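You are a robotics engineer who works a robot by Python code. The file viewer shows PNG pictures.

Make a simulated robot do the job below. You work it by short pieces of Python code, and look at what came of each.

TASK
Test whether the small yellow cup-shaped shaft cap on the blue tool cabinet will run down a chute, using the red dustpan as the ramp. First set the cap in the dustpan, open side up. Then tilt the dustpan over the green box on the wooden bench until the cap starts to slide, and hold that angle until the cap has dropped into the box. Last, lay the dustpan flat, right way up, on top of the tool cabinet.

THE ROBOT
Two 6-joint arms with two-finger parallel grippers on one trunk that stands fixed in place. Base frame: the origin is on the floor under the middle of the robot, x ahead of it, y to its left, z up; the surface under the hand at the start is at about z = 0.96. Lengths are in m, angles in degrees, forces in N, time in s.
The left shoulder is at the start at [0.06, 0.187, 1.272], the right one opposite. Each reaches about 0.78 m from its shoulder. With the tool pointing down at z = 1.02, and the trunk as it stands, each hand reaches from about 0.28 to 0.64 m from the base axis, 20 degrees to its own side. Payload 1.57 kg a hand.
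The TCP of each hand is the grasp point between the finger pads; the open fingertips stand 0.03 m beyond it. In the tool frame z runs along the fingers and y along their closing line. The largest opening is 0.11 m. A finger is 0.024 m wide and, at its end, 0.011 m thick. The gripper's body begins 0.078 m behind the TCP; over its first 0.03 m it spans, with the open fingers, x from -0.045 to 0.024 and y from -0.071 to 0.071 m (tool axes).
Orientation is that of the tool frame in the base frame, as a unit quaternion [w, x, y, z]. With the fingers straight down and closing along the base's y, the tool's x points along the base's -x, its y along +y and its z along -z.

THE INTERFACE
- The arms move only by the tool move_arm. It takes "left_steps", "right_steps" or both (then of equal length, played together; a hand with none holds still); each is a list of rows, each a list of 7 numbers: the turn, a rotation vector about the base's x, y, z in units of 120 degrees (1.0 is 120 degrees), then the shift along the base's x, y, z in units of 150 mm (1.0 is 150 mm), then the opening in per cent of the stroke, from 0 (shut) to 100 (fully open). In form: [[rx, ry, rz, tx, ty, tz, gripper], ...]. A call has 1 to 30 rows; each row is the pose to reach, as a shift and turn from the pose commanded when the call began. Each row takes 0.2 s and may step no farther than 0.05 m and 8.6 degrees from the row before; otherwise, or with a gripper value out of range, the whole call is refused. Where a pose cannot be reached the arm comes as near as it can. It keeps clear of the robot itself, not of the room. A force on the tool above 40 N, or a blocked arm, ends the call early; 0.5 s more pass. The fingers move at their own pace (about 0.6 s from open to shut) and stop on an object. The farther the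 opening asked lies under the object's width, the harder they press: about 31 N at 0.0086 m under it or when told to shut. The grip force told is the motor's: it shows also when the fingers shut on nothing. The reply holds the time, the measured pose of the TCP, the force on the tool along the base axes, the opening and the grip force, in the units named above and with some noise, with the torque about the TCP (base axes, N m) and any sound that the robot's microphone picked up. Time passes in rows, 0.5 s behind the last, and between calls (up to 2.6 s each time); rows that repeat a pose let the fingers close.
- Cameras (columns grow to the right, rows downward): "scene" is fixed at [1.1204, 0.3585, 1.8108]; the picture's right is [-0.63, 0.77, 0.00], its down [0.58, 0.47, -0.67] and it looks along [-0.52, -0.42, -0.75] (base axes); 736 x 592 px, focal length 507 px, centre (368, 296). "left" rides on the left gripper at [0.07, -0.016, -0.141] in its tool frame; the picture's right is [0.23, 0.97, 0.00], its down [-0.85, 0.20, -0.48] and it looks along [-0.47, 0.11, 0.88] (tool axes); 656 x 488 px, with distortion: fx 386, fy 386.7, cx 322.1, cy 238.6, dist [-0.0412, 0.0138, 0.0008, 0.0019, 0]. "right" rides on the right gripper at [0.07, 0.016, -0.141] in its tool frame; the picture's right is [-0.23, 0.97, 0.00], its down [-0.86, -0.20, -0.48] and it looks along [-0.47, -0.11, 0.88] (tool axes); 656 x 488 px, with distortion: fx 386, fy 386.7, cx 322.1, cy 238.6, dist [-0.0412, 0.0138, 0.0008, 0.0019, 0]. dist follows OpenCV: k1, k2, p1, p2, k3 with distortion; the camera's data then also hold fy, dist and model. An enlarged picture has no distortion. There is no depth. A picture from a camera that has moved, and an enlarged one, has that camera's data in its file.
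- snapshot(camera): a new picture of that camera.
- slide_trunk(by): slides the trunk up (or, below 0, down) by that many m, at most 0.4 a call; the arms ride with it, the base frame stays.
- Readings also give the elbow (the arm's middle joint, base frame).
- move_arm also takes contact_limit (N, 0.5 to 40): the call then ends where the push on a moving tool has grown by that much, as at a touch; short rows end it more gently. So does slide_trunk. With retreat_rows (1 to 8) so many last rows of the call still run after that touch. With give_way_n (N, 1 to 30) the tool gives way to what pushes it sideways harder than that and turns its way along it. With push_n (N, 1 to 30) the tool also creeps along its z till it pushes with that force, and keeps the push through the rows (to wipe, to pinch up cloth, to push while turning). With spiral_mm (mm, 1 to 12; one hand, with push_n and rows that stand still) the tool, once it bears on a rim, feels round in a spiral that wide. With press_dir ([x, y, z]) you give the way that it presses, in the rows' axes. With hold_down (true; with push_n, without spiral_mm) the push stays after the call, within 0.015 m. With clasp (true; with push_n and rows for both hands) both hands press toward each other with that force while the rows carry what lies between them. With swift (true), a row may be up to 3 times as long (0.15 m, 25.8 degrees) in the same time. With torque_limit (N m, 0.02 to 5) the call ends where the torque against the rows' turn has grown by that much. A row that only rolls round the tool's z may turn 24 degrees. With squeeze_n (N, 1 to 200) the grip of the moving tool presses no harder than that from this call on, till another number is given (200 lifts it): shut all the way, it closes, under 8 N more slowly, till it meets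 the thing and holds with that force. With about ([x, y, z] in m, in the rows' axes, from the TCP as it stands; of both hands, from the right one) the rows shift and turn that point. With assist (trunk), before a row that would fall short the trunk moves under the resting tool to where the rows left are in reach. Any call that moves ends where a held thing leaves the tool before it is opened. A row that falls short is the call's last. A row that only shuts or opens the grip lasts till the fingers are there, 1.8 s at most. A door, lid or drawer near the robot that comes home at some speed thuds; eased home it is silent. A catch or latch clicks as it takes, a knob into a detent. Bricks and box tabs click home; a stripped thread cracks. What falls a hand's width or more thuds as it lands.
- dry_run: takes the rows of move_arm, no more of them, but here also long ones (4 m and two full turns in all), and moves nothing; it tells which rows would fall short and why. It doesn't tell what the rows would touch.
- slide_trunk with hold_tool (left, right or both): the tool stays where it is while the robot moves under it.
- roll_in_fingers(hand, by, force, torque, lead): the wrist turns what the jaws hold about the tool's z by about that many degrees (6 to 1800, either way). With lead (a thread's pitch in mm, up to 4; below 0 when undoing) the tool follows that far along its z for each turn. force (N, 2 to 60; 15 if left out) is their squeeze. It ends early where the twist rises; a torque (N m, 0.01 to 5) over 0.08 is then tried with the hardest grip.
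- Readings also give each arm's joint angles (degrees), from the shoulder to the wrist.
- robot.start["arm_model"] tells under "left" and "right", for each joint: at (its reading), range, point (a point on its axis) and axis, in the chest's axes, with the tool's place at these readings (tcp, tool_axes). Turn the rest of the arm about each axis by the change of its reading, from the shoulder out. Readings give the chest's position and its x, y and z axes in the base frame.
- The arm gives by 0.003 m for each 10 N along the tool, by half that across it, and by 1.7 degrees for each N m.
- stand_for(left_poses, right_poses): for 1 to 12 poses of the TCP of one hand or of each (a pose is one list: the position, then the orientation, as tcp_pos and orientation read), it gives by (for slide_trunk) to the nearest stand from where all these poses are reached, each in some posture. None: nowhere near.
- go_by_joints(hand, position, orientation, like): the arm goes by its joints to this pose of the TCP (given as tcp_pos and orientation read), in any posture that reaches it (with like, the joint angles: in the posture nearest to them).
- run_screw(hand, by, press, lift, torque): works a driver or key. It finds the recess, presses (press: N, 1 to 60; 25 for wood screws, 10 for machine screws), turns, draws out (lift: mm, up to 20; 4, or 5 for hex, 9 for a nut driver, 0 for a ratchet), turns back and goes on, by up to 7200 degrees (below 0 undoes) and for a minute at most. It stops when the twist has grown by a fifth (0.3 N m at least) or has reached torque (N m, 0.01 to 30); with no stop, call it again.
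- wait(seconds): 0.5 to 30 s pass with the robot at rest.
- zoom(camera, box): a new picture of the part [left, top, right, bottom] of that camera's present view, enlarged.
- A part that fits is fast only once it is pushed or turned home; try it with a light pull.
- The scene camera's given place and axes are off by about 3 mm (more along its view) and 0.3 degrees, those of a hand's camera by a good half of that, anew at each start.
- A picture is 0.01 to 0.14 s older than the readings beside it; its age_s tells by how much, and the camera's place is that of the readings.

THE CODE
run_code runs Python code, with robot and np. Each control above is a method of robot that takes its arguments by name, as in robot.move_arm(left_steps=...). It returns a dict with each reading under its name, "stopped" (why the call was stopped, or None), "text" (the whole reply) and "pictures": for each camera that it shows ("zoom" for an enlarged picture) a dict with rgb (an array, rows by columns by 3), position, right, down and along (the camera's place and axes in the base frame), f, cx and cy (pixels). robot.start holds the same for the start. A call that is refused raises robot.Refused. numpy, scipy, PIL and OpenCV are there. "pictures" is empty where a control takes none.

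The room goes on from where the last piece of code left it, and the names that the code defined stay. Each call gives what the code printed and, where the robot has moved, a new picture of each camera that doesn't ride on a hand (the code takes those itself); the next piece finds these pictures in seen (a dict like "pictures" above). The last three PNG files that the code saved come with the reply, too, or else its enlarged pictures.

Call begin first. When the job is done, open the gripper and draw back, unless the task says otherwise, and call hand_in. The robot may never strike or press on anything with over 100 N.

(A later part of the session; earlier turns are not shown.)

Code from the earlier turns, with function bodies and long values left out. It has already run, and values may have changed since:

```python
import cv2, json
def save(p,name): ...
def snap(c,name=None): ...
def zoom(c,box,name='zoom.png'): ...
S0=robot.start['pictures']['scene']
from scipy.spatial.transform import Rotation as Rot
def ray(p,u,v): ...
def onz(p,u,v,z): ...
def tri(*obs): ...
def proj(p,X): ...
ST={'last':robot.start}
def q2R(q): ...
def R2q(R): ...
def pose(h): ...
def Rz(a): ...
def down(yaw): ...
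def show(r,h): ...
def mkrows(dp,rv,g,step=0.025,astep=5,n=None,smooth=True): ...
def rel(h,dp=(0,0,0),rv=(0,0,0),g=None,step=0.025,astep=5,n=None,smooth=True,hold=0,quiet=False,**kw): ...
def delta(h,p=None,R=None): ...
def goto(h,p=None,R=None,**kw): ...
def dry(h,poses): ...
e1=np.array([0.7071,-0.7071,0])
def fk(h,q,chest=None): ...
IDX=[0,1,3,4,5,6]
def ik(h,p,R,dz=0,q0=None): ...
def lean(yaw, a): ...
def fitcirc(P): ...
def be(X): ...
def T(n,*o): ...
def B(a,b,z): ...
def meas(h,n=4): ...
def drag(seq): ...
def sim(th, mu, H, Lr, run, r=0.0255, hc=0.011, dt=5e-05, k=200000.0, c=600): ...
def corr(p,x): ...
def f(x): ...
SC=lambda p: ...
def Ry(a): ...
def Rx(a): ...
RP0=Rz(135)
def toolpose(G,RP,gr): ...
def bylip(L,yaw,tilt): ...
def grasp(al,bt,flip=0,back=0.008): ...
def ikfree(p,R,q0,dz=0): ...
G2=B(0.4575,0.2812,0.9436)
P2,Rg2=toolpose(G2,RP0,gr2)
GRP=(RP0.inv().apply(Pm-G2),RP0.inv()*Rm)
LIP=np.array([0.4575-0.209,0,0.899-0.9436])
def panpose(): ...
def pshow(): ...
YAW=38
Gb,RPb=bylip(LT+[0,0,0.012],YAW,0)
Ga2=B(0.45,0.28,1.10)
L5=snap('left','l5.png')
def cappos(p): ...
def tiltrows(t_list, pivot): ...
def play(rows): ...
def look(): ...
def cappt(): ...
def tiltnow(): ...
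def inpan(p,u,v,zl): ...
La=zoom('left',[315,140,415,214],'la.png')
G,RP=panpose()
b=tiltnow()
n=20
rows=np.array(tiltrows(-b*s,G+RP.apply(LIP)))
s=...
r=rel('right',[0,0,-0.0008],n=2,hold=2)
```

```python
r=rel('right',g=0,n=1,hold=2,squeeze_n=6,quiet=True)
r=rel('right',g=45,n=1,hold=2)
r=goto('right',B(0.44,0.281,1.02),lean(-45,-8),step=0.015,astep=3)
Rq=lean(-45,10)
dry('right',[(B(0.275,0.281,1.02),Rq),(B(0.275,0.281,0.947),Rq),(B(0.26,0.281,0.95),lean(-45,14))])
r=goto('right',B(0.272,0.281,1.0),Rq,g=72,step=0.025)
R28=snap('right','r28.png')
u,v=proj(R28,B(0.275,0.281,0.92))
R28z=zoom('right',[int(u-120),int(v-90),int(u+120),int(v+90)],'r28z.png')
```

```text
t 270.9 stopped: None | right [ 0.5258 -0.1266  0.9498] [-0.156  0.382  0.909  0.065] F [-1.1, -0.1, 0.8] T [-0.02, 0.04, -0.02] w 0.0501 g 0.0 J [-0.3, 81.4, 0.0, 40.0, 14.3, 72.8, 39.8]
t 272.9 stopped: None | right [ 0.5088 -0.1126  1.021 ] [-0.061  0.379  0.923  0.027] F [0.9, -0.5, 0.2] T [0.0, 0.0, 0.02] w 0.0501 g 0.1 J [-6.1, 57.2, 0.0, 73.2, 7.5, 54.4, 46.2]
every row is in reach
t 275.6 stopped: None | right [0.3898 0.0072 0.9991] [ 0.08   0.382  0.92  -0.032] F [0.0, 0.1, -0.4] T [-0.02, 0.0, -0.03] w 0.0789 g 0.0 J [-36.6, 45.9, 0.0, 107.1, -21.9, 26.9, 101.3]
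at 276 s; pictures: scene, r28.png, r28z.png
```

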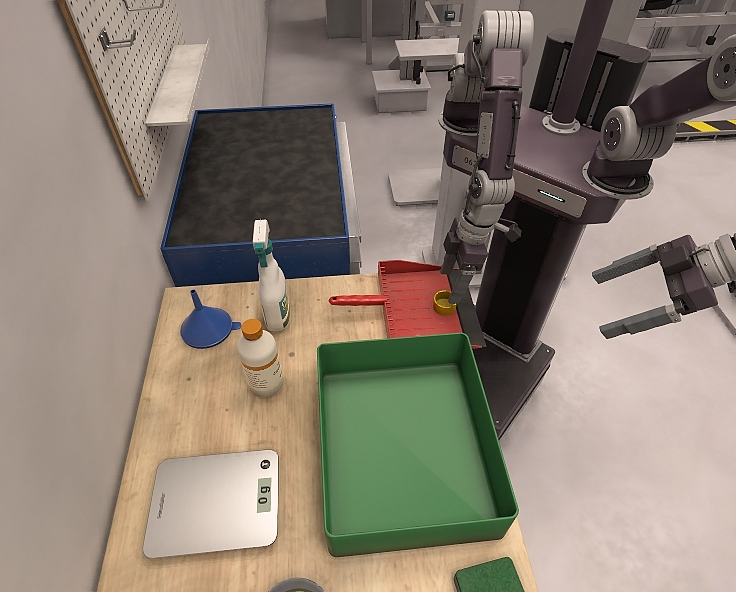

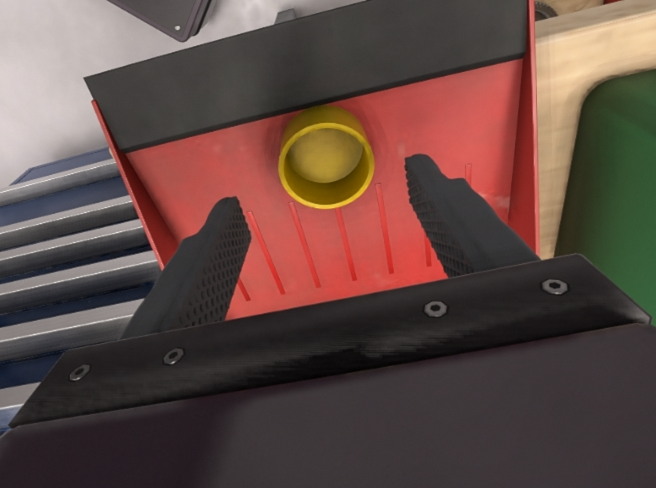

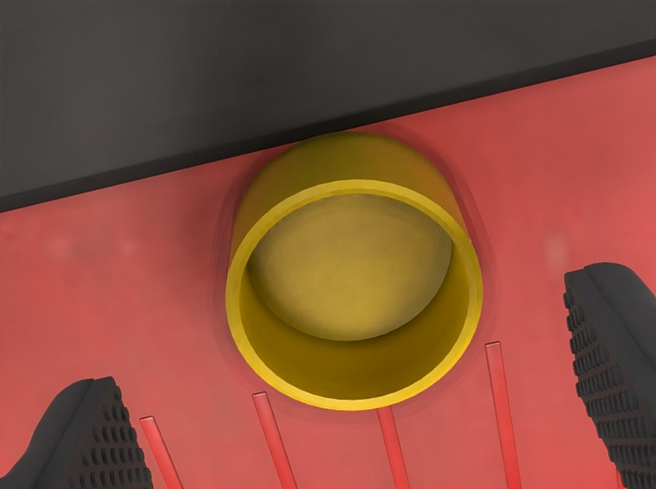

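```python
rimq=[(226,305),(355,179),(484,288),(355,411),(262,215),(445,208),(448,375),(263,378)]
cc,rr=fitcirc(np.array([onz(R28z,*p,0.933) for p in rimq]));print(be([*cc,0]),rr)
print('foot',be(onz(R28z,5,211,0.902)),be(onz(R28z,650,57,0.902)),'crest',be(onz(R28z,5,194,0.905)),be(onz(R28z,650,39,0.905)),'cap front',be(onz(R28z,325,133,0.903)))
Cc=np.array([*cc,0.925]);zq=Rq.apply([0,0,1]);Pq=Cc-0.018*zq;print(be(Pq))
r=goto('right',Pq+[0,0,0.02],Rq,step=0.015,quiet=True)
r=goto('right',Pq,Rq,step=0.008,contact_limit=4)
r=rel('right',g=0,n=1,hold=6,squeeze_n=10)
R29=snap('right','r29.png')
```

```text
[0.282  0.2843 0.    ] 0.027017214923742837
foot [0.2563 0.2107 0.902 ] [0.2572 0.3551 0.902 ] crest [0.2516 0.2135 0.905 ] [0.2525 0.3545 0.905 ] cap front [0.256  0.2849 0.903 ]
[0.2789 0.2843 0.9427]
t 278.0 stopped: None | right [0.3997 0.0037 0.9443] [ 0.082  0.383  0.92  -0.035] F [-0.3, -0.3, 0.3] T [0.02, -0.04, 0.04] w 0.0789 g 0.0 J [-35.7, 56.0, 0.0, 102.6, -27.9, 22.2, 106.8]
t 281.6 stopped: None | right [0.3996 0.0039 0.9445] [ 0.08   0.383  0.92  -0.035] F [0.0, -0.8, 2.4] T [-0.1, 0.01, 0.02] w 0.0509 g 9.2 J [-35.5, 55.9, 0.0, 102.6, -27.1, 22.0, 105.9]
at 282 s; pictures: scene, r29.png
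```

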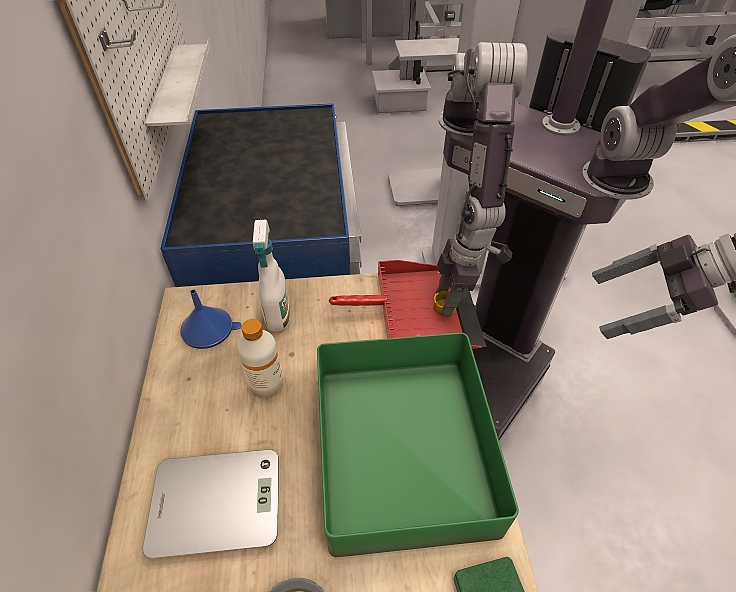

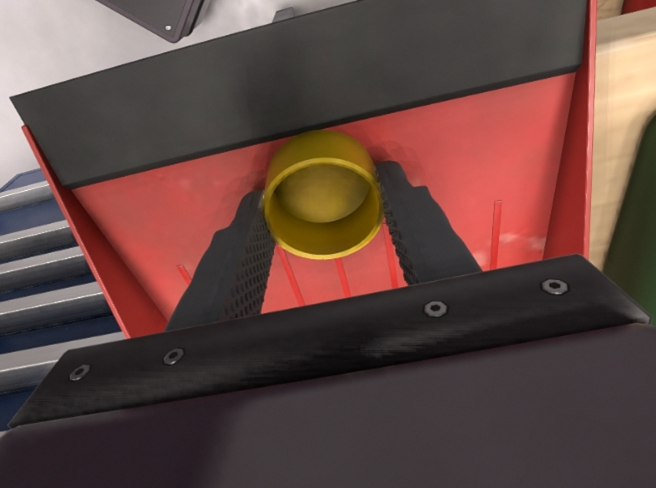

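```python
r=rel('right',B(0.001,0,0.009),n=4)
r=goto('right',B(0.2725,0.284,0.9535),lean(-45,6.3),n=5)
r=rel('right',[0,0,-0.011],n=22,smooth=False,contact_limit=2)
print(be(pose('right')[0]))
R30=snap('right','r30.png')
R30z=zoom('right',[220,70,430,230],'r30z.png')
print('crest',be(onz(R30,200,140,0.905)))
```

```text
t 282.7 stopped: None | right [0.3985 0.0029 0.9526] [ 0.08   0.383  0.92  -0.034] F [-0.4, 0.0, -0.9] T [0.0, -0.01, 0.01] w 0.0509 g 9.2 J [-35.3, 54.4, 0.0, 103.3, -26.0, 22.7, 104.5]
t 284.1 stopped: None | right [0.3938 0.0083 0.9544] [ 0.052  0.381  0.923 -0.021] F [-1.2, -0.3, -0.2] T [0.07, -0.02, 0.01] w 0.0509 g 9.3 J [-34.3, 53.9, 0.0, 103.1, -16.6, 22.5, 94.4]
t 288.6 stopped: stopped in row 20 (right hand): the force on the tool changed by as much as was asked; the commanded pose now lies on the row's line, as far along as the tool got | right [0.3947 0.0091 0.9453] [ 0.052  0.381  0.923 -0.021] F [-0.4, -0.8, 0.1] T [-0.01, -0.01, 0.02] w 0.0509 g 8.4 J [-34.3, 55.4, 0.0, 102.5, -17.1, 21.7, 95.0]
[0.2727 0.2855 0.9453]
crest [0.2391 0.2359 0.905 ]
at 289 s; pictures: scene, r30.png, r30z.png
```

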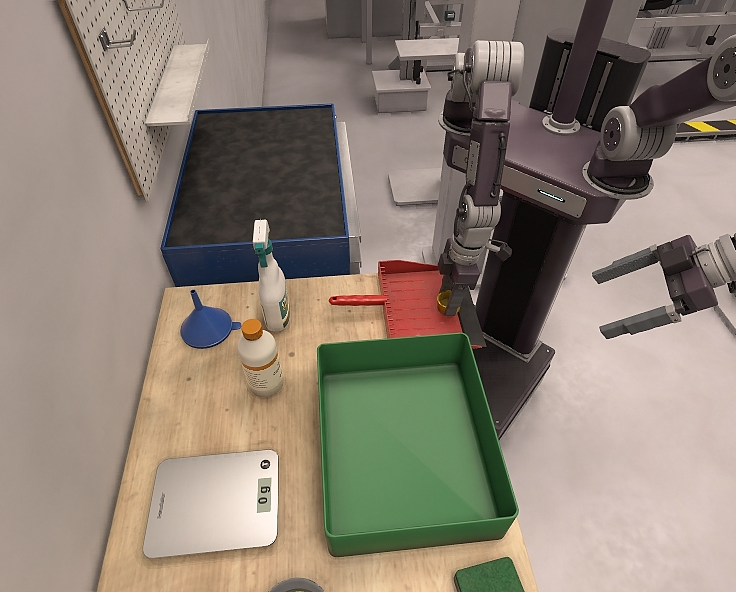

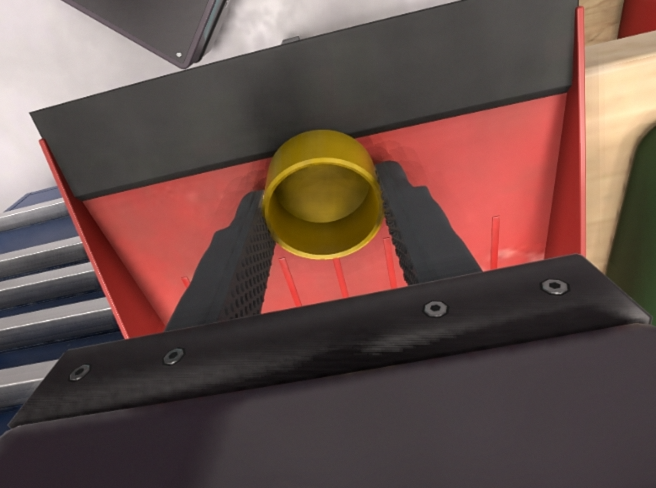

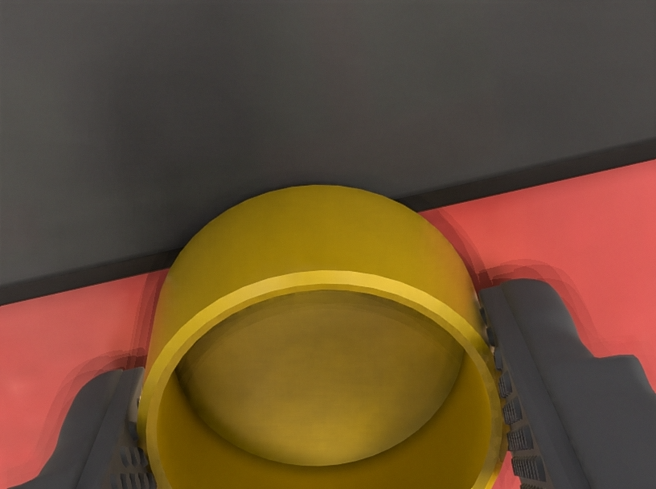

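```python
r=rel('right',g=56,n=1,hold=2)
r=rel('right',g=70,n=1,hold=1,quiet=True)
r=rel('right',[0,0,0.06],step=0.02)
r=robot.wait(seconds=1);ST['last']=r
R31=snap('right','r31.png')
u,v=proj(R31,B(0.272,0.285,0.92))
R31z=zoom('right',[int(u-120),int(v-90),int(u+120),int(v+90)],'r31z.png')
Se=zoom('scene',[320,235,500,375],'se.png')
```

```text
t 289.5 stopped: None | right [0.3953 0.0097 0.9454] [ 0.052  0.381  0.923 -0.022] F [-0.2, -0.1, 0.3] T [0.05, 0.03, 0.0] w 0.0614 g 0.1 J [-34.2, 55.5, 0.0, 102.3, -17.1, 21.8, 94.9]
t 291.7 stopped: None | right [0.3938 0.0092 1.0045] [ 0.051  0.381  0.923 -0.022] F [-1.2, 0.5, -0.9] T [0.0, 0.02, 0.03] w 0.0774 g 0.2 J [-34.3, 45.4, 0.0, 105.2, -13.1, 28.8, 90.6]
at 293 s; pictures: scene, r31.png, r31z.png, se.png
```

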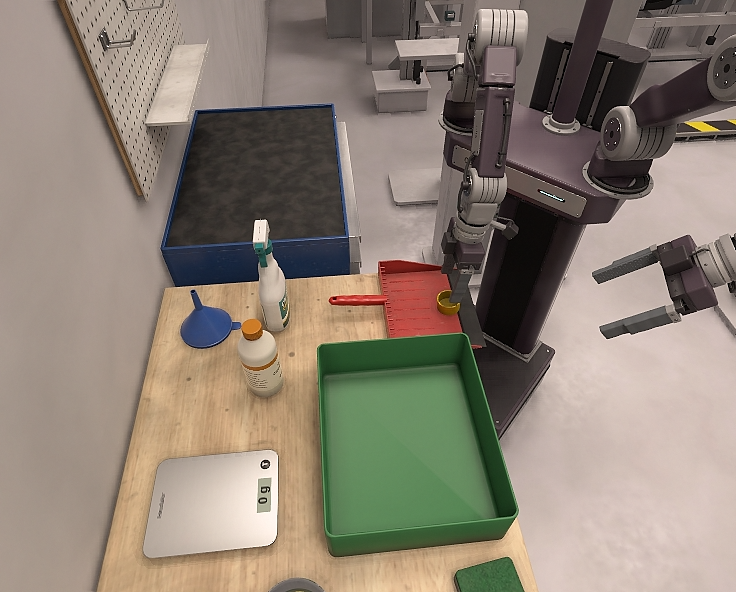

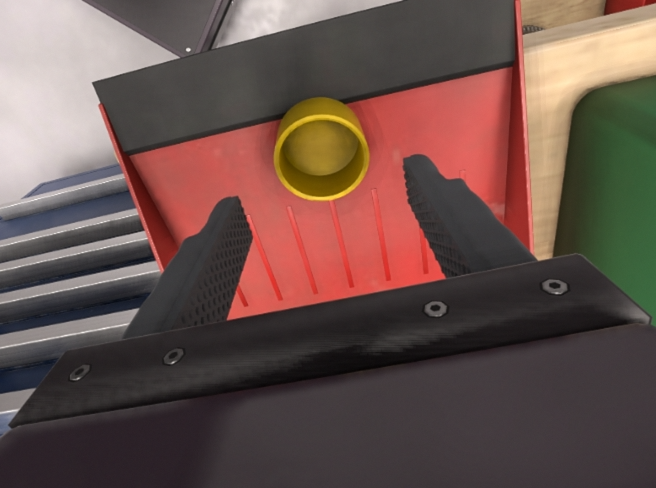

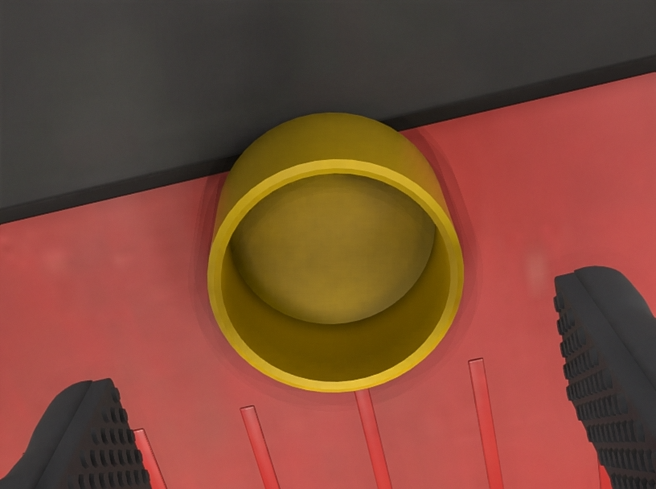

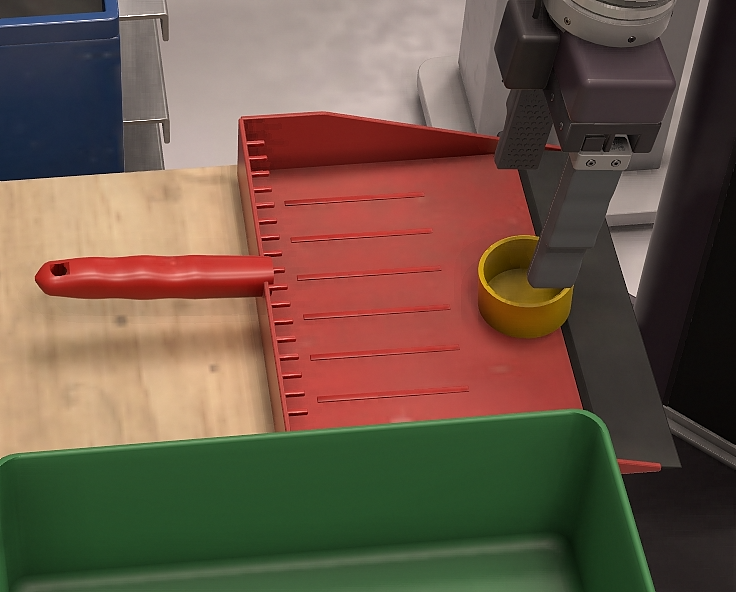

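```python
r=goto('right',B(0.44,0.281,1.02),lean(-45,-8),g=45,step=0.025)
dry('right',[(P2+B(-0.004,0,0.035),Rg2),(P2,Rg2)])
r=goto('right',P2+B(-0.004,0,0.035),Rg2,step=0.015,astep=3)
r=goto('right',P2,Rg2,step=0.01,contact_limit=4)
R32=snap('right','r32.png')
```

```text
t 295.6 stopped: None | right [ 0.5122 -0.1124  1.0203] [-0.064  0.38   0.923  0.028] F [0.0, -0.2, 0.3] T [-0.01, 0.03, -0.02] w 0.0502 g 0.1 J [-6.0, 58.1, 0.0, 71.2, 7.7, 55.8, 46.0]
every row is in reach
t 297.9 stopped: None | right [ 0.5205 -0.1259  0.9859] [-0.15   0.379  0.911  0.063] F [0.2, -0.2, 0.0] T [0.01, 0.0, -0.01] w 0.0494 g 0.1 J [-0.6, 73.1, 0.0, 49.3, 14.2, 71.2, 39.5]
t 300.0 stopped: None | right [ 0.5228 -0.1252  0.9509] [-0.15   0.379  0.911  0.064] F [-0.3, 0.3, -0.5] T [-0.01, 0.01, 0.0] w 0.0494 g 0.0 J [-0.7, 79.8, 0.0, 43.1, 14.3, 70.8, 39.5]
at 300 s; pictures: scene, r32.png
```

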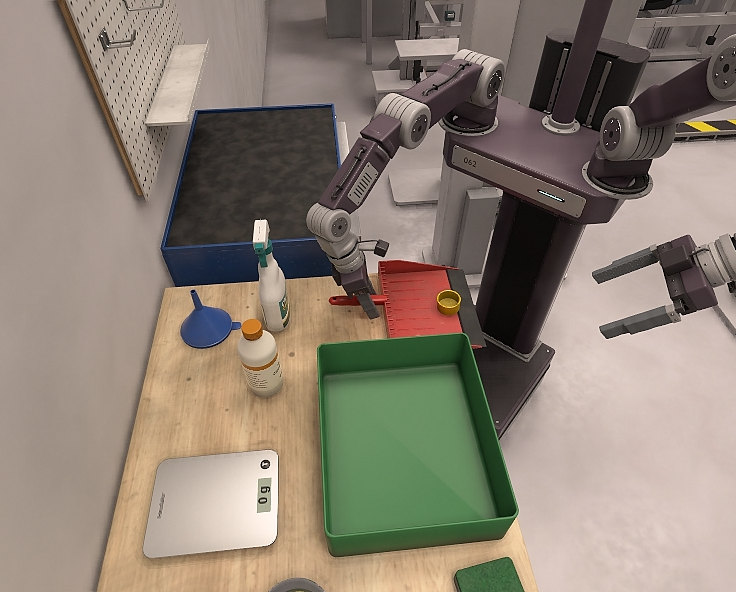

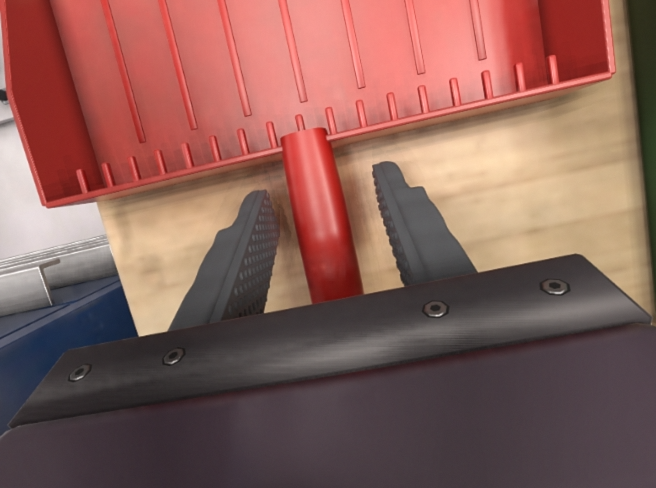

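```python
r=rel('right',g=0,n=1,hold=4,squeeze_n=10)
r=rel('right',g=0,n=1,hold=4,squeeze_n=200)
R33=snap('right','r33.png')
Ps=[];Qs=[]
for i in range(3):
    r=robot.wait(seconds=0.5);ST['last']=r;Ps.append(r['right_tcp_pos']);Qs.append(pose('right')[1].as_quat())
Pm=np.mean(Ps,0);Rm=Rot.from_quat(Qs).mean();G3=G2+B(0.001,0,0)
GRP=(RP0.inv().apply(Pm-G3),RP0.inv()*Rm);print(GRP[0])
r=rel('right',[0,0,0.015],n=6);pshow()
r=goto('right',*toolpose(B(0.45,0.28,1.09),Rz(135)*Ry(1.5),GRP),step=0.01);pshow()
R34=snap('right','r34.png')
G,RP=panpose();a=proj(SC(S0),G+RP.apply([0.185,0,-0.03]))
Se=zoom('scene',[int(a[0]-50),int(a[1]-40),int(a[0]+50),int(a[1]+40)],'se.png')
```

```text
t 303.1 stopped: None | right [ 0.5233 -0.1249  0.9508] [-0.153  0.376  0.912  0.063] F [0.4, 0.5, 2.6] T [0.05, -0.04, -0.08] w 0.0218 g 8.6 J [-0.7, 80.6, 0.0, 41.6, 14.2, 71.9, 39.5]
t 304.2 stopped: None | right [ 0.5233 -0.125   0.9508] [-0.152  0.377  0.911  0.062] F [0.2, 1.4, 2.9] T [-0.03, -0.06, -0.07] w 0.0214 g 31.0 J [-0.7, 80.5, 0.0, 41.6, 14.2, 71.8, 39.6]
[ 0.0001 -0.0004  0.0072]
t 308.0 stopped: None | right [ 0.5231 -0.1246  0.9653] [-0.151  0.377  0.912  0.062] F [-0.2, -1.2, -3.0] T [-0.23, -0.21, -0.01] w 0.0214 g 30.5 J [-0.6, 77.7, 0.0, 44.3, 14.0, 72.0, 39.5]
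pan G [0.4581 0.2814 0.9581] lip [0.2097 0.2813 0.913 ] yaw,tilt,roll [135.0361   0.1218  -0.0505]
t 312.3 stopped: None | right [ 0.5156 -0.1202  1.0981] [-0.144  0.378  0.913  0.058] F [-1.2, 0.0, -2.3] T [-0.22, -0.24, 0.05] w 0.0214 g 30.5 J [-1.6, 58.6, 0.0, 53.3, 12.9, 80.8, 43.1]
pan G [0.4498 0.2792 1.0909] lip [0.2022 0.2791 1.0418] yaw,tilt,roll [134.9955   1.0502   0.074 ]
at 312 s; pictures: scene, r33.png, r34.png, se.png
```

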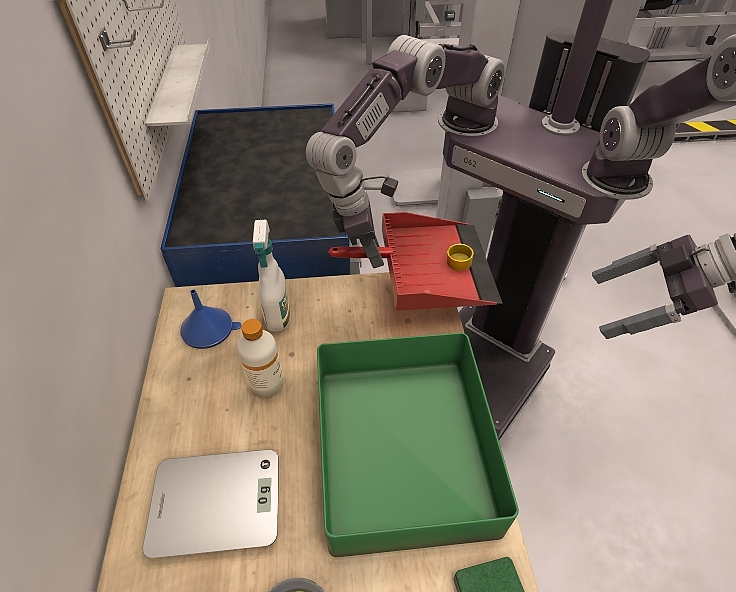

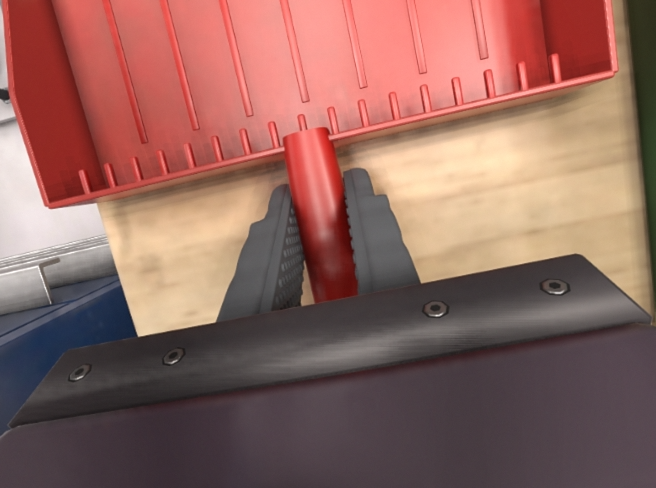

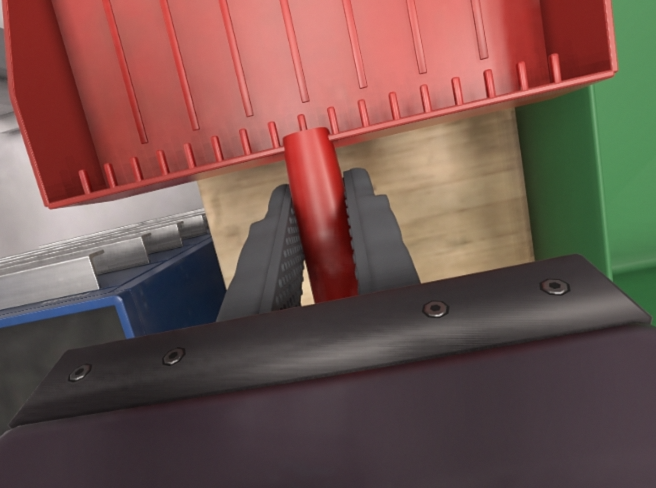

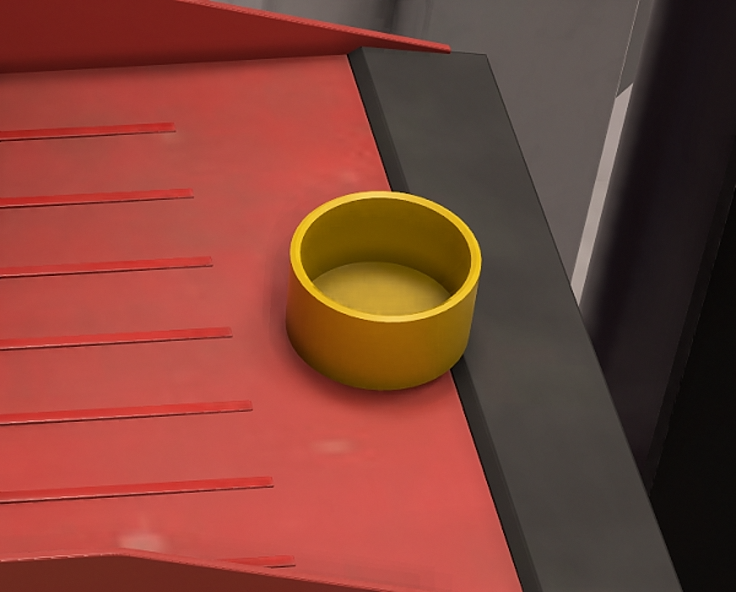

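```python
r=robot.slide_trunk(by=0.04);ST['last']=r;pshow()
LT=B(0.42,0.568,1.025);Gb,RPb=bylip(LT+[0,0,0.012],YAW,1.5);Ga2=B(0.45,0.28,1.115)
for s in (0.34,0.67,1.0):
    r=goto('right',*toolpose(Ga2+(Gb-Ga2)*s,Rz(135+(YAW-135)*s)*Ry(1.5),GRP),step=0.01,astep=2.4,quiet=True);print(r['stopped']);pshow()
L11=snap('left','l11.png')
La=zoom('left',[320,115,440,205],'la.png')
Sa=zoom('scene',[368,320,448,392],'sa.png')
```

```text
pan G [0.4495 0.2798 1.1292] lip [0.2017 0.2797 1.0805] yaw,tilt,roll [135.0029   0.9457   0.1174]
None
pan G [0.4308 0.2937 1.1072] lip [0.2235 0.4281 1.0554] yaw,tilt,roll [102.0811   1.6552  -0.2127]
None
pan G [0.409  0.3098 1.0957] lip [0.3046 0.5339 1.0446] yaw,tilt,roll [69.9625  1.5136  0.0806]
None
pan G [0.3914 0.3206 1.0897] lip [0.4216 0.5658 1.0377] yaw,tilt,roll [37.9807  1.7015  0.0586]
at 327 s; pictures: scene, l11.png, la.png, sa.png
```

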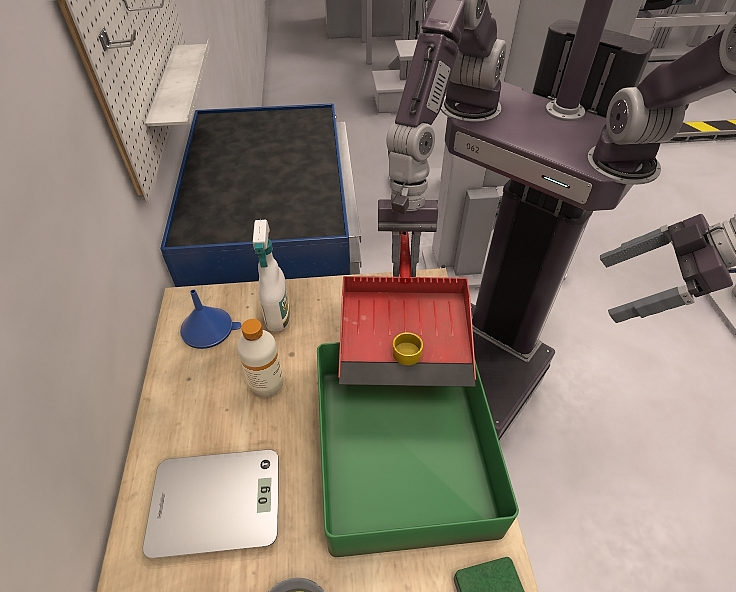

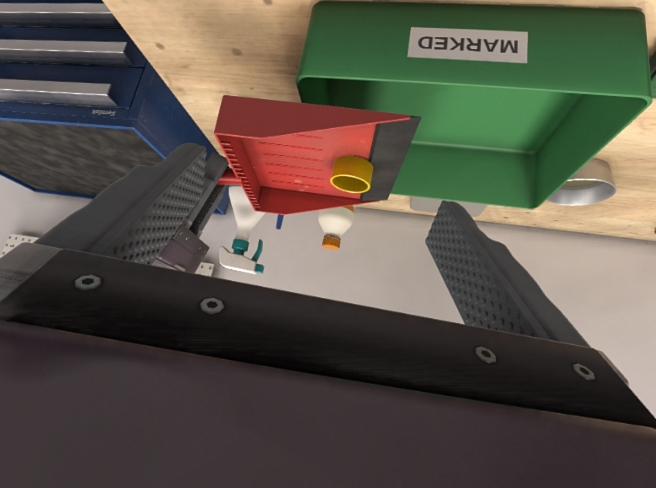

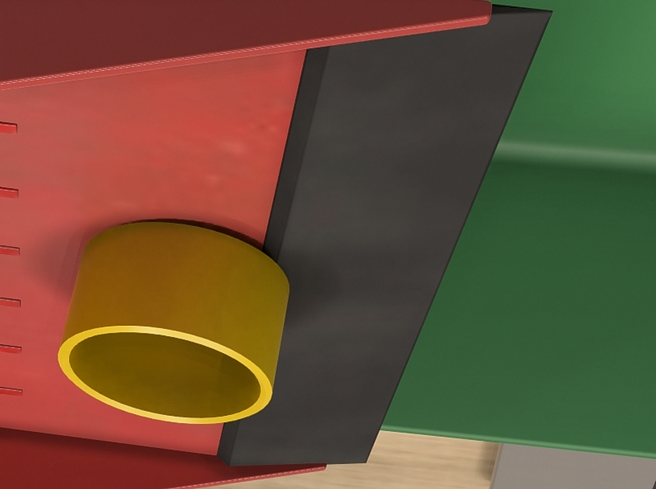

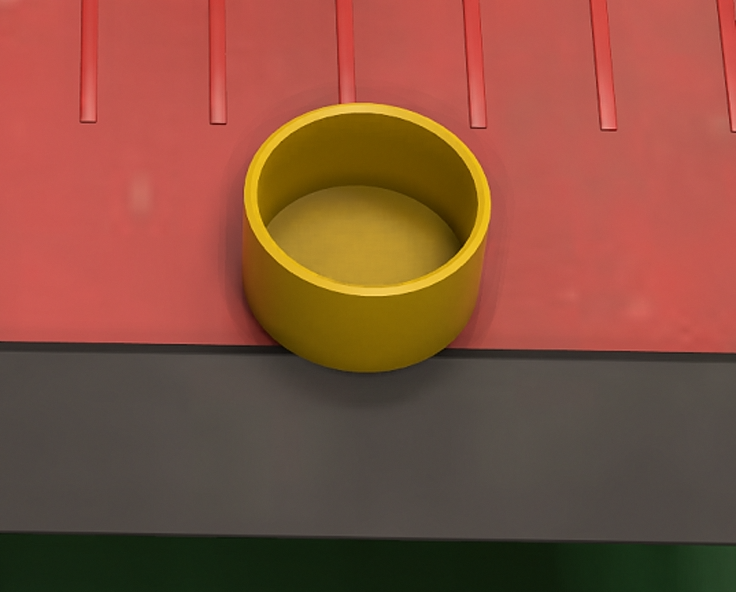

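```python
def capX():
    p=robot.snapshot(camera='left')['pictures']['left']
    im=np.asarray(p['rgb']).astype(float)[60:260,280:560]
    m=((im[...,1]-im[...,2])>0.33*im[...,0]+8)&(im[...,0]>im[...,1]*1.02)&(im[...,1]>0.62*im[...,0])&(im[...,2]<0.35*im[...,0])
    n,lab,st,ce=cv2.connectedComponentsWithStats(m.astype(np.uint8))
    if n<2: return None,p
    k=1+st[1:,4].argmax()
    if st[k,4]<150: return None,p
    G,RP=panpose();o,d=ray(p,ce[k][0]+280,ce[k][1]+60);o=RP.inv().apply(o-G);d=RP.inv().apply(d)
    return o+d*(0.0-o[1])/d[1],p
x0,p=capX();print(x0)
G,RP=panpose();b=tiltnow();n=16;s=np.arange(1,n+1)/n;s=s*s*(3-2*s)
rows=np.array(tiltrows((11.5-b)*s,G+RP.apply(LIP)));rows[:,5]+=s*(1.022-(G+RP.apply(LIP))[2])/0.15
r=play(rows.tolist());pshow();x0,p=capX();print(x0)
for tgt in (14.3,17.0,19.8,22.0):
    G,RP=panpose();d=tgt-tiltnow()
    r=play(tiltrows([0.25*d,0.7*d,d],G+RP.apply(LIP)));x1,p=capX();print(r['clock'],'tilt',round(tiltnow(),1),x1,r['stopped'])
    save(p,'step.png')
    r=robot.wait(seconds=0.6);ST['last']=r;x2,p=capX();print('   ',r['clock'],x2,[l for l in r['text'].split('\n') if 'sound' in l.lower() or 'thud' in l.lower()])
    if x1 is None or x2 is None or x2[0]-x0[0]>0.006:
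        print('sliding: hold');r=robot.wait(seconds=2.5);ST['last']=r;show(r,'right');print(capX()[0]);break
pshow();L12=snap('left','l12.png')
Sf=zoom('scene',[280,240,560,570],'sf.png')
```

```text
[ 0.1859  0.     -0.0282]
pan G [0.3904 0.3352 1.1151] lip [0.4191 0.5679 1.0214] yaw,tilt,roll [37.9876 11.6127 -0.0697]
[ 0.1862  0.     -0.0259]
332.1 tilt 14.3 [ 0.1875  0.     -0.0262] None
    332.7 [ 0.1876  0.     -0.0261] []
333.6 tilt 16.9 [ 0.1897  0.     -0.0254] None
    334.2 [ 0.1896  0.     -0.0257] []
335.3 tilt 20.0 [ 0.1986  0.     -0.0251] None
    335.9 [ 0.2045  0.     -0.0248] []
sliding: hold
t 338.4 stopped: None | right [ 0.5273 -0.031   1.1544] [ 0.002  0.946  0.325 -0.009] F [-0.5, -1.1, -2.8] T [-0.15, 0.21, -0.01] w 0.0214 g 30.1 J [-18.7, 53.0, 0.0, 57.7, -0.3, 70.1, 160.9]
[ 0.2045  0.     -0.0248]
pan G [0.3941 0.3484 1.1477] lip [0.421  0.5651 1.0209] yaw,tilt,roll [37.9059 19.9555  0.0123]
at 338 s; pictures: scene, step.png, l12.png, sf.png
```

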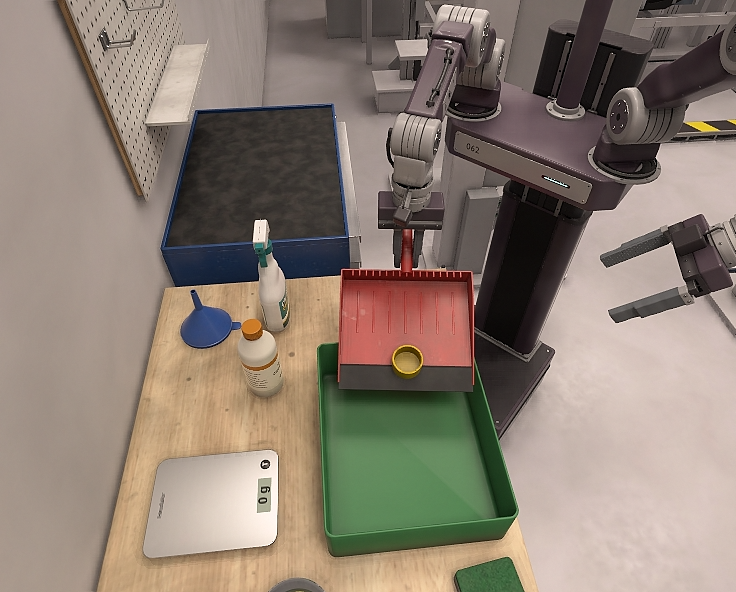

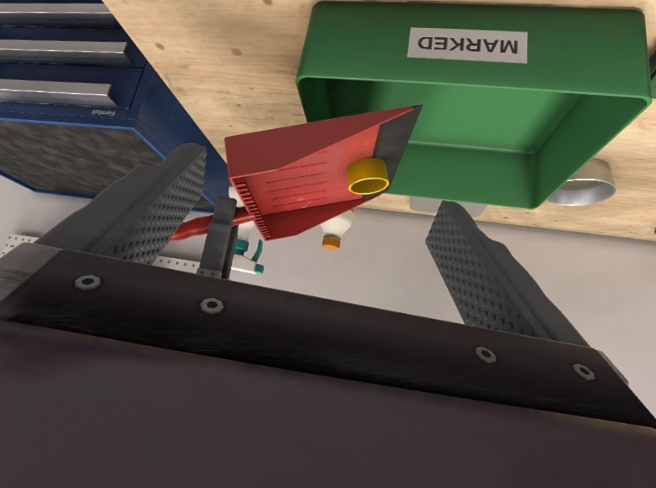

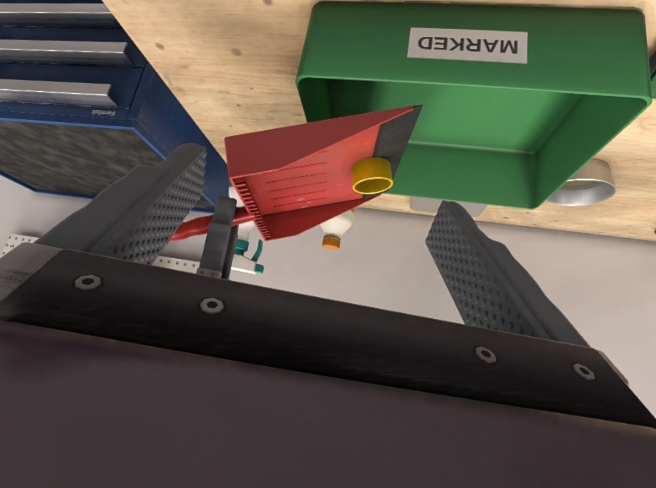

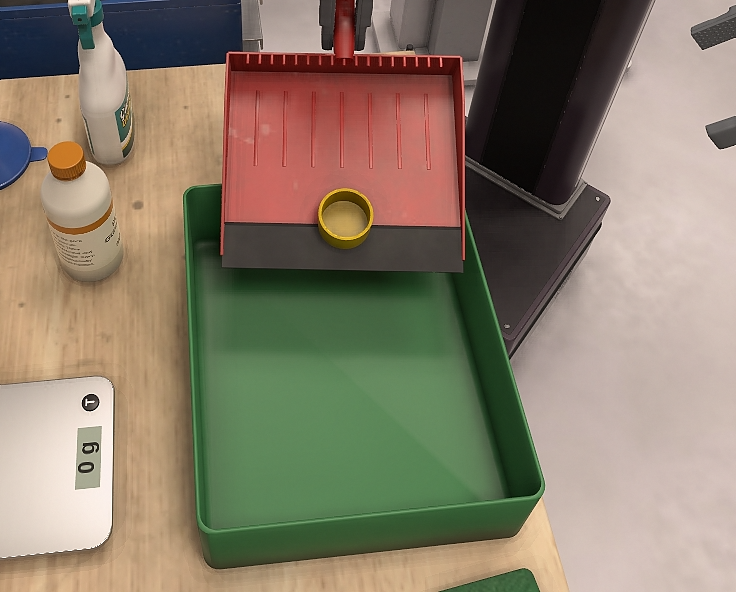

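```python
G,RP=panpose();d=1.8
r=play(tiltrows([0.45*d,d],G+RP.apply(LIP)));x1,p=capX();print(r['clock'],'tilt',round(tiltnow(),1),x1,r['stopped']);save(p,'step.png');show(r,'right')
r=robot.wait(seconds=3);ST['last']=r;show(r,'right');print(capX()[0])
pshow();L12=snap('left','l12.png')
Sf=zoom('scene',[280,240,560,570],'sf.png')
```

```text
339.3 tilt 21.8 [ 0.3936  0.     -0.0823] None
t 339.3 stopped: None | right [ 0.531  -0.0272  1.1625] [ 0.008  0.945  0.325 -0.024] F [0.0, 0.4, -1.4] T [-0.13, 0.16, -0.03] w 0.0214 g 30.6 J [-19.1, 55.9, 0.0, 50.2, -0.9, 76.4, 161.5]
   >> heard: thud
t 343.0 stopped: None | right [ 0.531  -0.0271  1.1628] [ 0.008  0.945  0.325 -0.023] F [0.5, 0.0, -2.0] T [-0.13, 0.18, -0.01] w 0.0214 g 30.7 J [-19.2, 55.9, 0.0, 50.1, -0.9, 76.5, 161.5]
[ 0.4086  0.     -0.0934]
pan G [0.3939 0.3536 1.1562] lip [0.4205 0.5663 1.0228] yaw,tilt,roll [37.8969 21.6977 -0.1259]
at 343 s; pictures: scene, step.png, l12.png, sf.png
```

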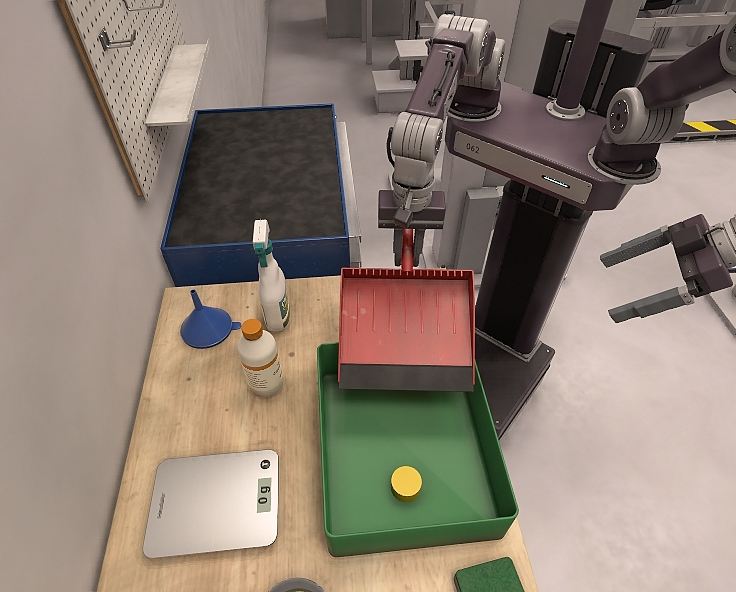

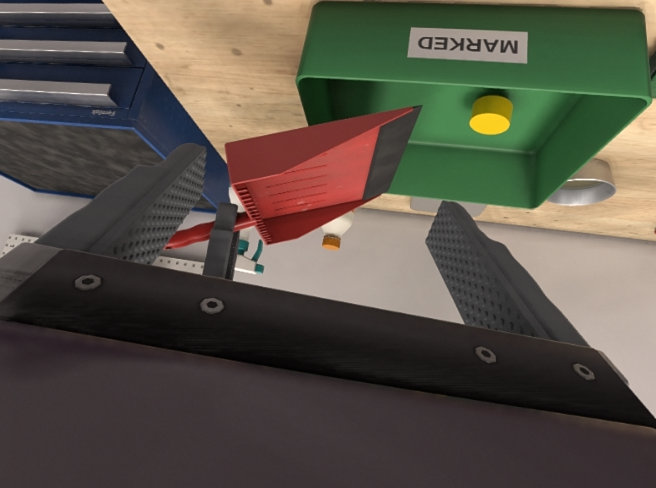

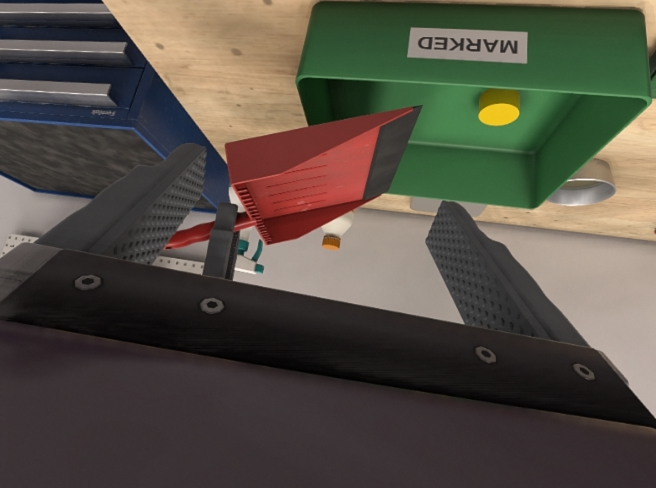

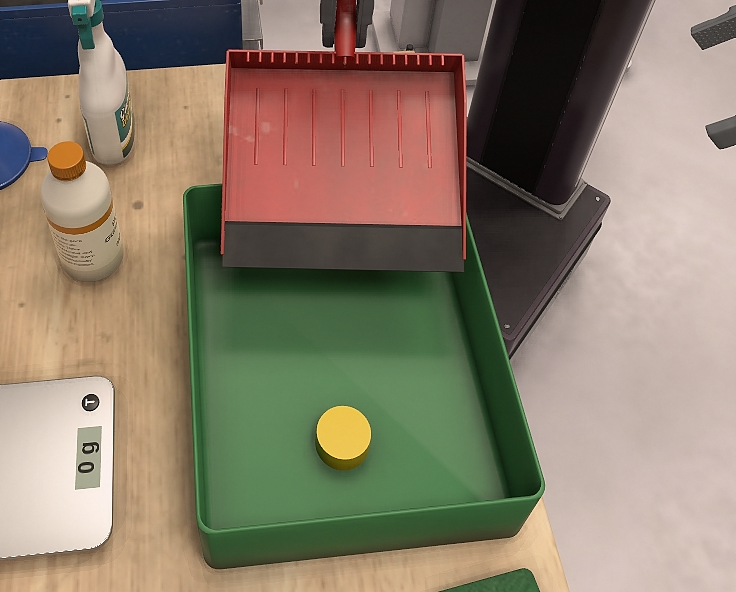

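```python
T('spray head',(SC(S0),262,224),(L5,222,266));T('nozzle',(SC(S0),260,246),(L5,264,268))
for w in (0.96,0.98,1.0):
    o_,d_=ray(SC(S0),146,124);X=o_+d_*(w-o_@e1)/(d_@e1);print(w,be(X),be(onz(SC(S0),189,121,X[2])),be(onz(SC(S0),208,43,X[2])))
G,RP=panpose()
r=goto('right',*toolpose(B(0.385,0.30,1.20),Rz(38),GRP),step=0.02,astep=3);pshow()
SHO=np.array([0.06,-0.187,0])
def polar(rad,ang,z): return SHO+np.array([rad*np.cos(np.radians(ang)),rad*np.sin(np.radians(ang)),z])
way=[(polar(0.42,12,1.26),30),(polar(0.38,-12,1.26),4),(polar(0.36,-38,1.25),-22),(polar(0.35,-64,1.2),-45),(B(0.54,-0.22,1.06),-45),(B(0.60,-0.22,1.04),-45),(B(0.60,-0.22,1.003),-45)]
for dz in (0.04,0):
  q=r['right_joint angles']
  for Gw,yw in way:
    q,e=ik('right',*toolpose(Gw,Rz(yw),GRP),dz,q0=q);print(dz,be(Gw),'lip',be(Gw+Rz(yw).apply(LIP)),q[IDX],e)
```

```text
spray head [ 0.6436 -0.3025  1.162 ] bench [0.669  0.2412 1.162 ] [0.0063, 0.0063]
nozzle [ 0.7014 -0.2464  1.1613] bench [0.6702 0.3218 1.1613] [0.0049, 0.0049]
0.96 [ 0.96   -0.1355  1.177 ] [ 0.8584 -0.1396  1.177 ] [ 0.8633 -0.6074  1.177 ]
0.98 [ 0.98   -0.1915  1.1469] [ 0.8735 -0.1959  1.1469] [ 0.8787 -0.6858  1.1469]
1.0 [ 1.     -0.2476  1.1168] [ 0.8887 -0.2521  1.1168] [ 0.8941 -0.7642  1.1168]
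t 345.6 stopped: None | right [ 0.4855 -0.0602  1.2059] [-0.055  0.932  0.322  0.155] F [-0.1, -0.7, -2.4] T [-0.19, 0.19, 0.02] w 0.0214 g 30.6 J [-12.0, 24.1, 0.0, 102.2, 13.9, 37.3, 143.9]
pan G [0.3854 0.3007 1.1987] lip [0.4153 0.5474 1.1542] yaw,tilt,roll [38.092  -0.0322  0.0605]
0.04 [0.4034 0.2624 1.26  ] lip [0.4677 0.5025 1.2154] [ -7.8  15.1 101.3   9.9  46.6 152. ] 0.0
0.04 [0.4933 0.1172 1.26  ] lip [0.6564 0.3047 1.2154] [ 16.3   7.5 111.8   9.6  43.5 153.7] 0.0
0.04 [ 0.532  -0.0459  1.25  ] lip [0.7607 0.0512 1.2054] [ 42.5   4.6 117.9  10.3  40.3 152.6] 0.0
0.04 [ 0.5056 -0.2037  1.2   ] lip [ 0.7541 -0.2037  1.1554] [ 69.4   8.4 126.1  16.1  29.2 142.6] 0.0
0.04 [ 0.54 -0.22  1.06] lip [ 0.7885 -0.22    1.0154] [ 69.6  36.6 123.1  68.6   8.4  88.2] 0.0
0.04 [ 0.6  -0.22  1.04] lip [ 0.8485 -0.22    0.9954] [ 65.7  45.9 107.5  36.8  11.2 124. ] 0.0
0.04 [ 0.6   -0.22   1.003] lip [ 0.8485 -0.22    0.9584] [ 65.7  52.1 105.9  57.6   7.9 103. ] 0.0
0 [0.4034 0.2624 1.26  ] lip [0.4677 0.5025 1.2154] [ -7.8  13.1  94.7   8.8  55.  153.8] 0.0
0 [0.4933 0.1172 1.26  ] lip [0.6564 0.3047 1.2154] [ 16.3   5.1 105.3   8.3  52.2 155.6] 0.0
0 [ 0.532  -0.0459  1.25  ] lip [0.7607 0.0512 1.2054] [ 42.5   1.8 111.7   8.8  49.2 154.7] 0.0
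0 [ 0.5056 -0.2037  1.2   ] lip [ 0.7541 -0.2037  1.1554] [ 69.4   3.9 121.2  12.6  38.3 146.8] 0.0
0 [ 0.54 -0.22  1.06] lip [ 0.7885 -0.22    1.0154] [ 69.6  29.4 123.   37.1  13.  120.2] 0.0
0 [ 0.6  -0.22  1.04] lip [ 0.8485 -0.22    0.9954] [ 65.7  39.5 107.9  24.4  16.3 136.7] 0.0
0 [ 0.6   -0.22   1.003] lip [ 0.8485 -0.22    0.9584] [ 65.7  45.4 107.6  35.6  11.5 125.3] 0.0
at 346 s; pictures: scene
```

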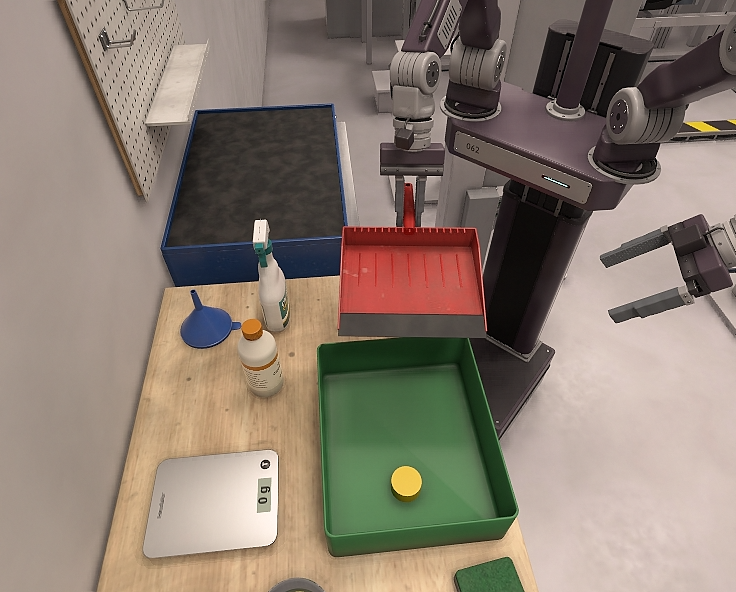

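```python
way=[(polar(0.42,14,1.265),33),(polar(0.37,-12,1.265),4),(polar(0.34,-38,1.26),-22),(polar(0.34,-64,1.23),-45)]
dry('right',[toolpose(Gw,Rz(yw),GRP) for Gw,yw in way])
for Gw,yw in way:
    r=goto('right',*toolpose(Gw,Rz(yw),GRP),step=0.025,astep=4,quiet=True);print(r['stopped'],r['right_joint angles'],r['right_wrist_force']);pshow()
    if r['stopped']: break
R35=snap('right','r35.png')
```

```text
every row is in reach
None [-9.8, 14.6, 0.0, 100.4, 10.1, 48.0, 151.4] [-0.5, 0.4, -2.6]
pan G [0.3898 0.2721 1.2659] lip [0.4427 0.5149 1.2212] yaw,tilt,roll [32.7015  0.0187  0.1129]
None [17.0, 4.6, 0.0, 114.1, 10.0, 43.9, 152.4] [0.3, 0.3, -2.9]
pan G [0.4844 0.1095 1.2623] lip [0.6461 0.2983 1.2181] yaw,tilt,roll [ 4.3917 -0.1011  0.091 ]
None [42.8, -0.3, 0.0, 120.6, 9.8, 42.3, 152.9] [-0.1, 0.1, -1.8]
pan G [ 0.5142 -0.0483  1.2606] lip [0.7428 0.049  1.2159] yaw,tilt,roll [-21.9159   0.0188  -0.1975]
None [69.5, 2.4, 0.0, 125.0, 13.3, 36.0, 146.1] [-0.3, 0.0, -1.4]
pan G [ 0.495  -0.1992  1.2315] lip [ 0.7437 -0.2005  1.1877] yaw,tilt,roll [-45.2798  -0.1941  -0.1231]
at 355 s; pictures: scene, r35.png
```

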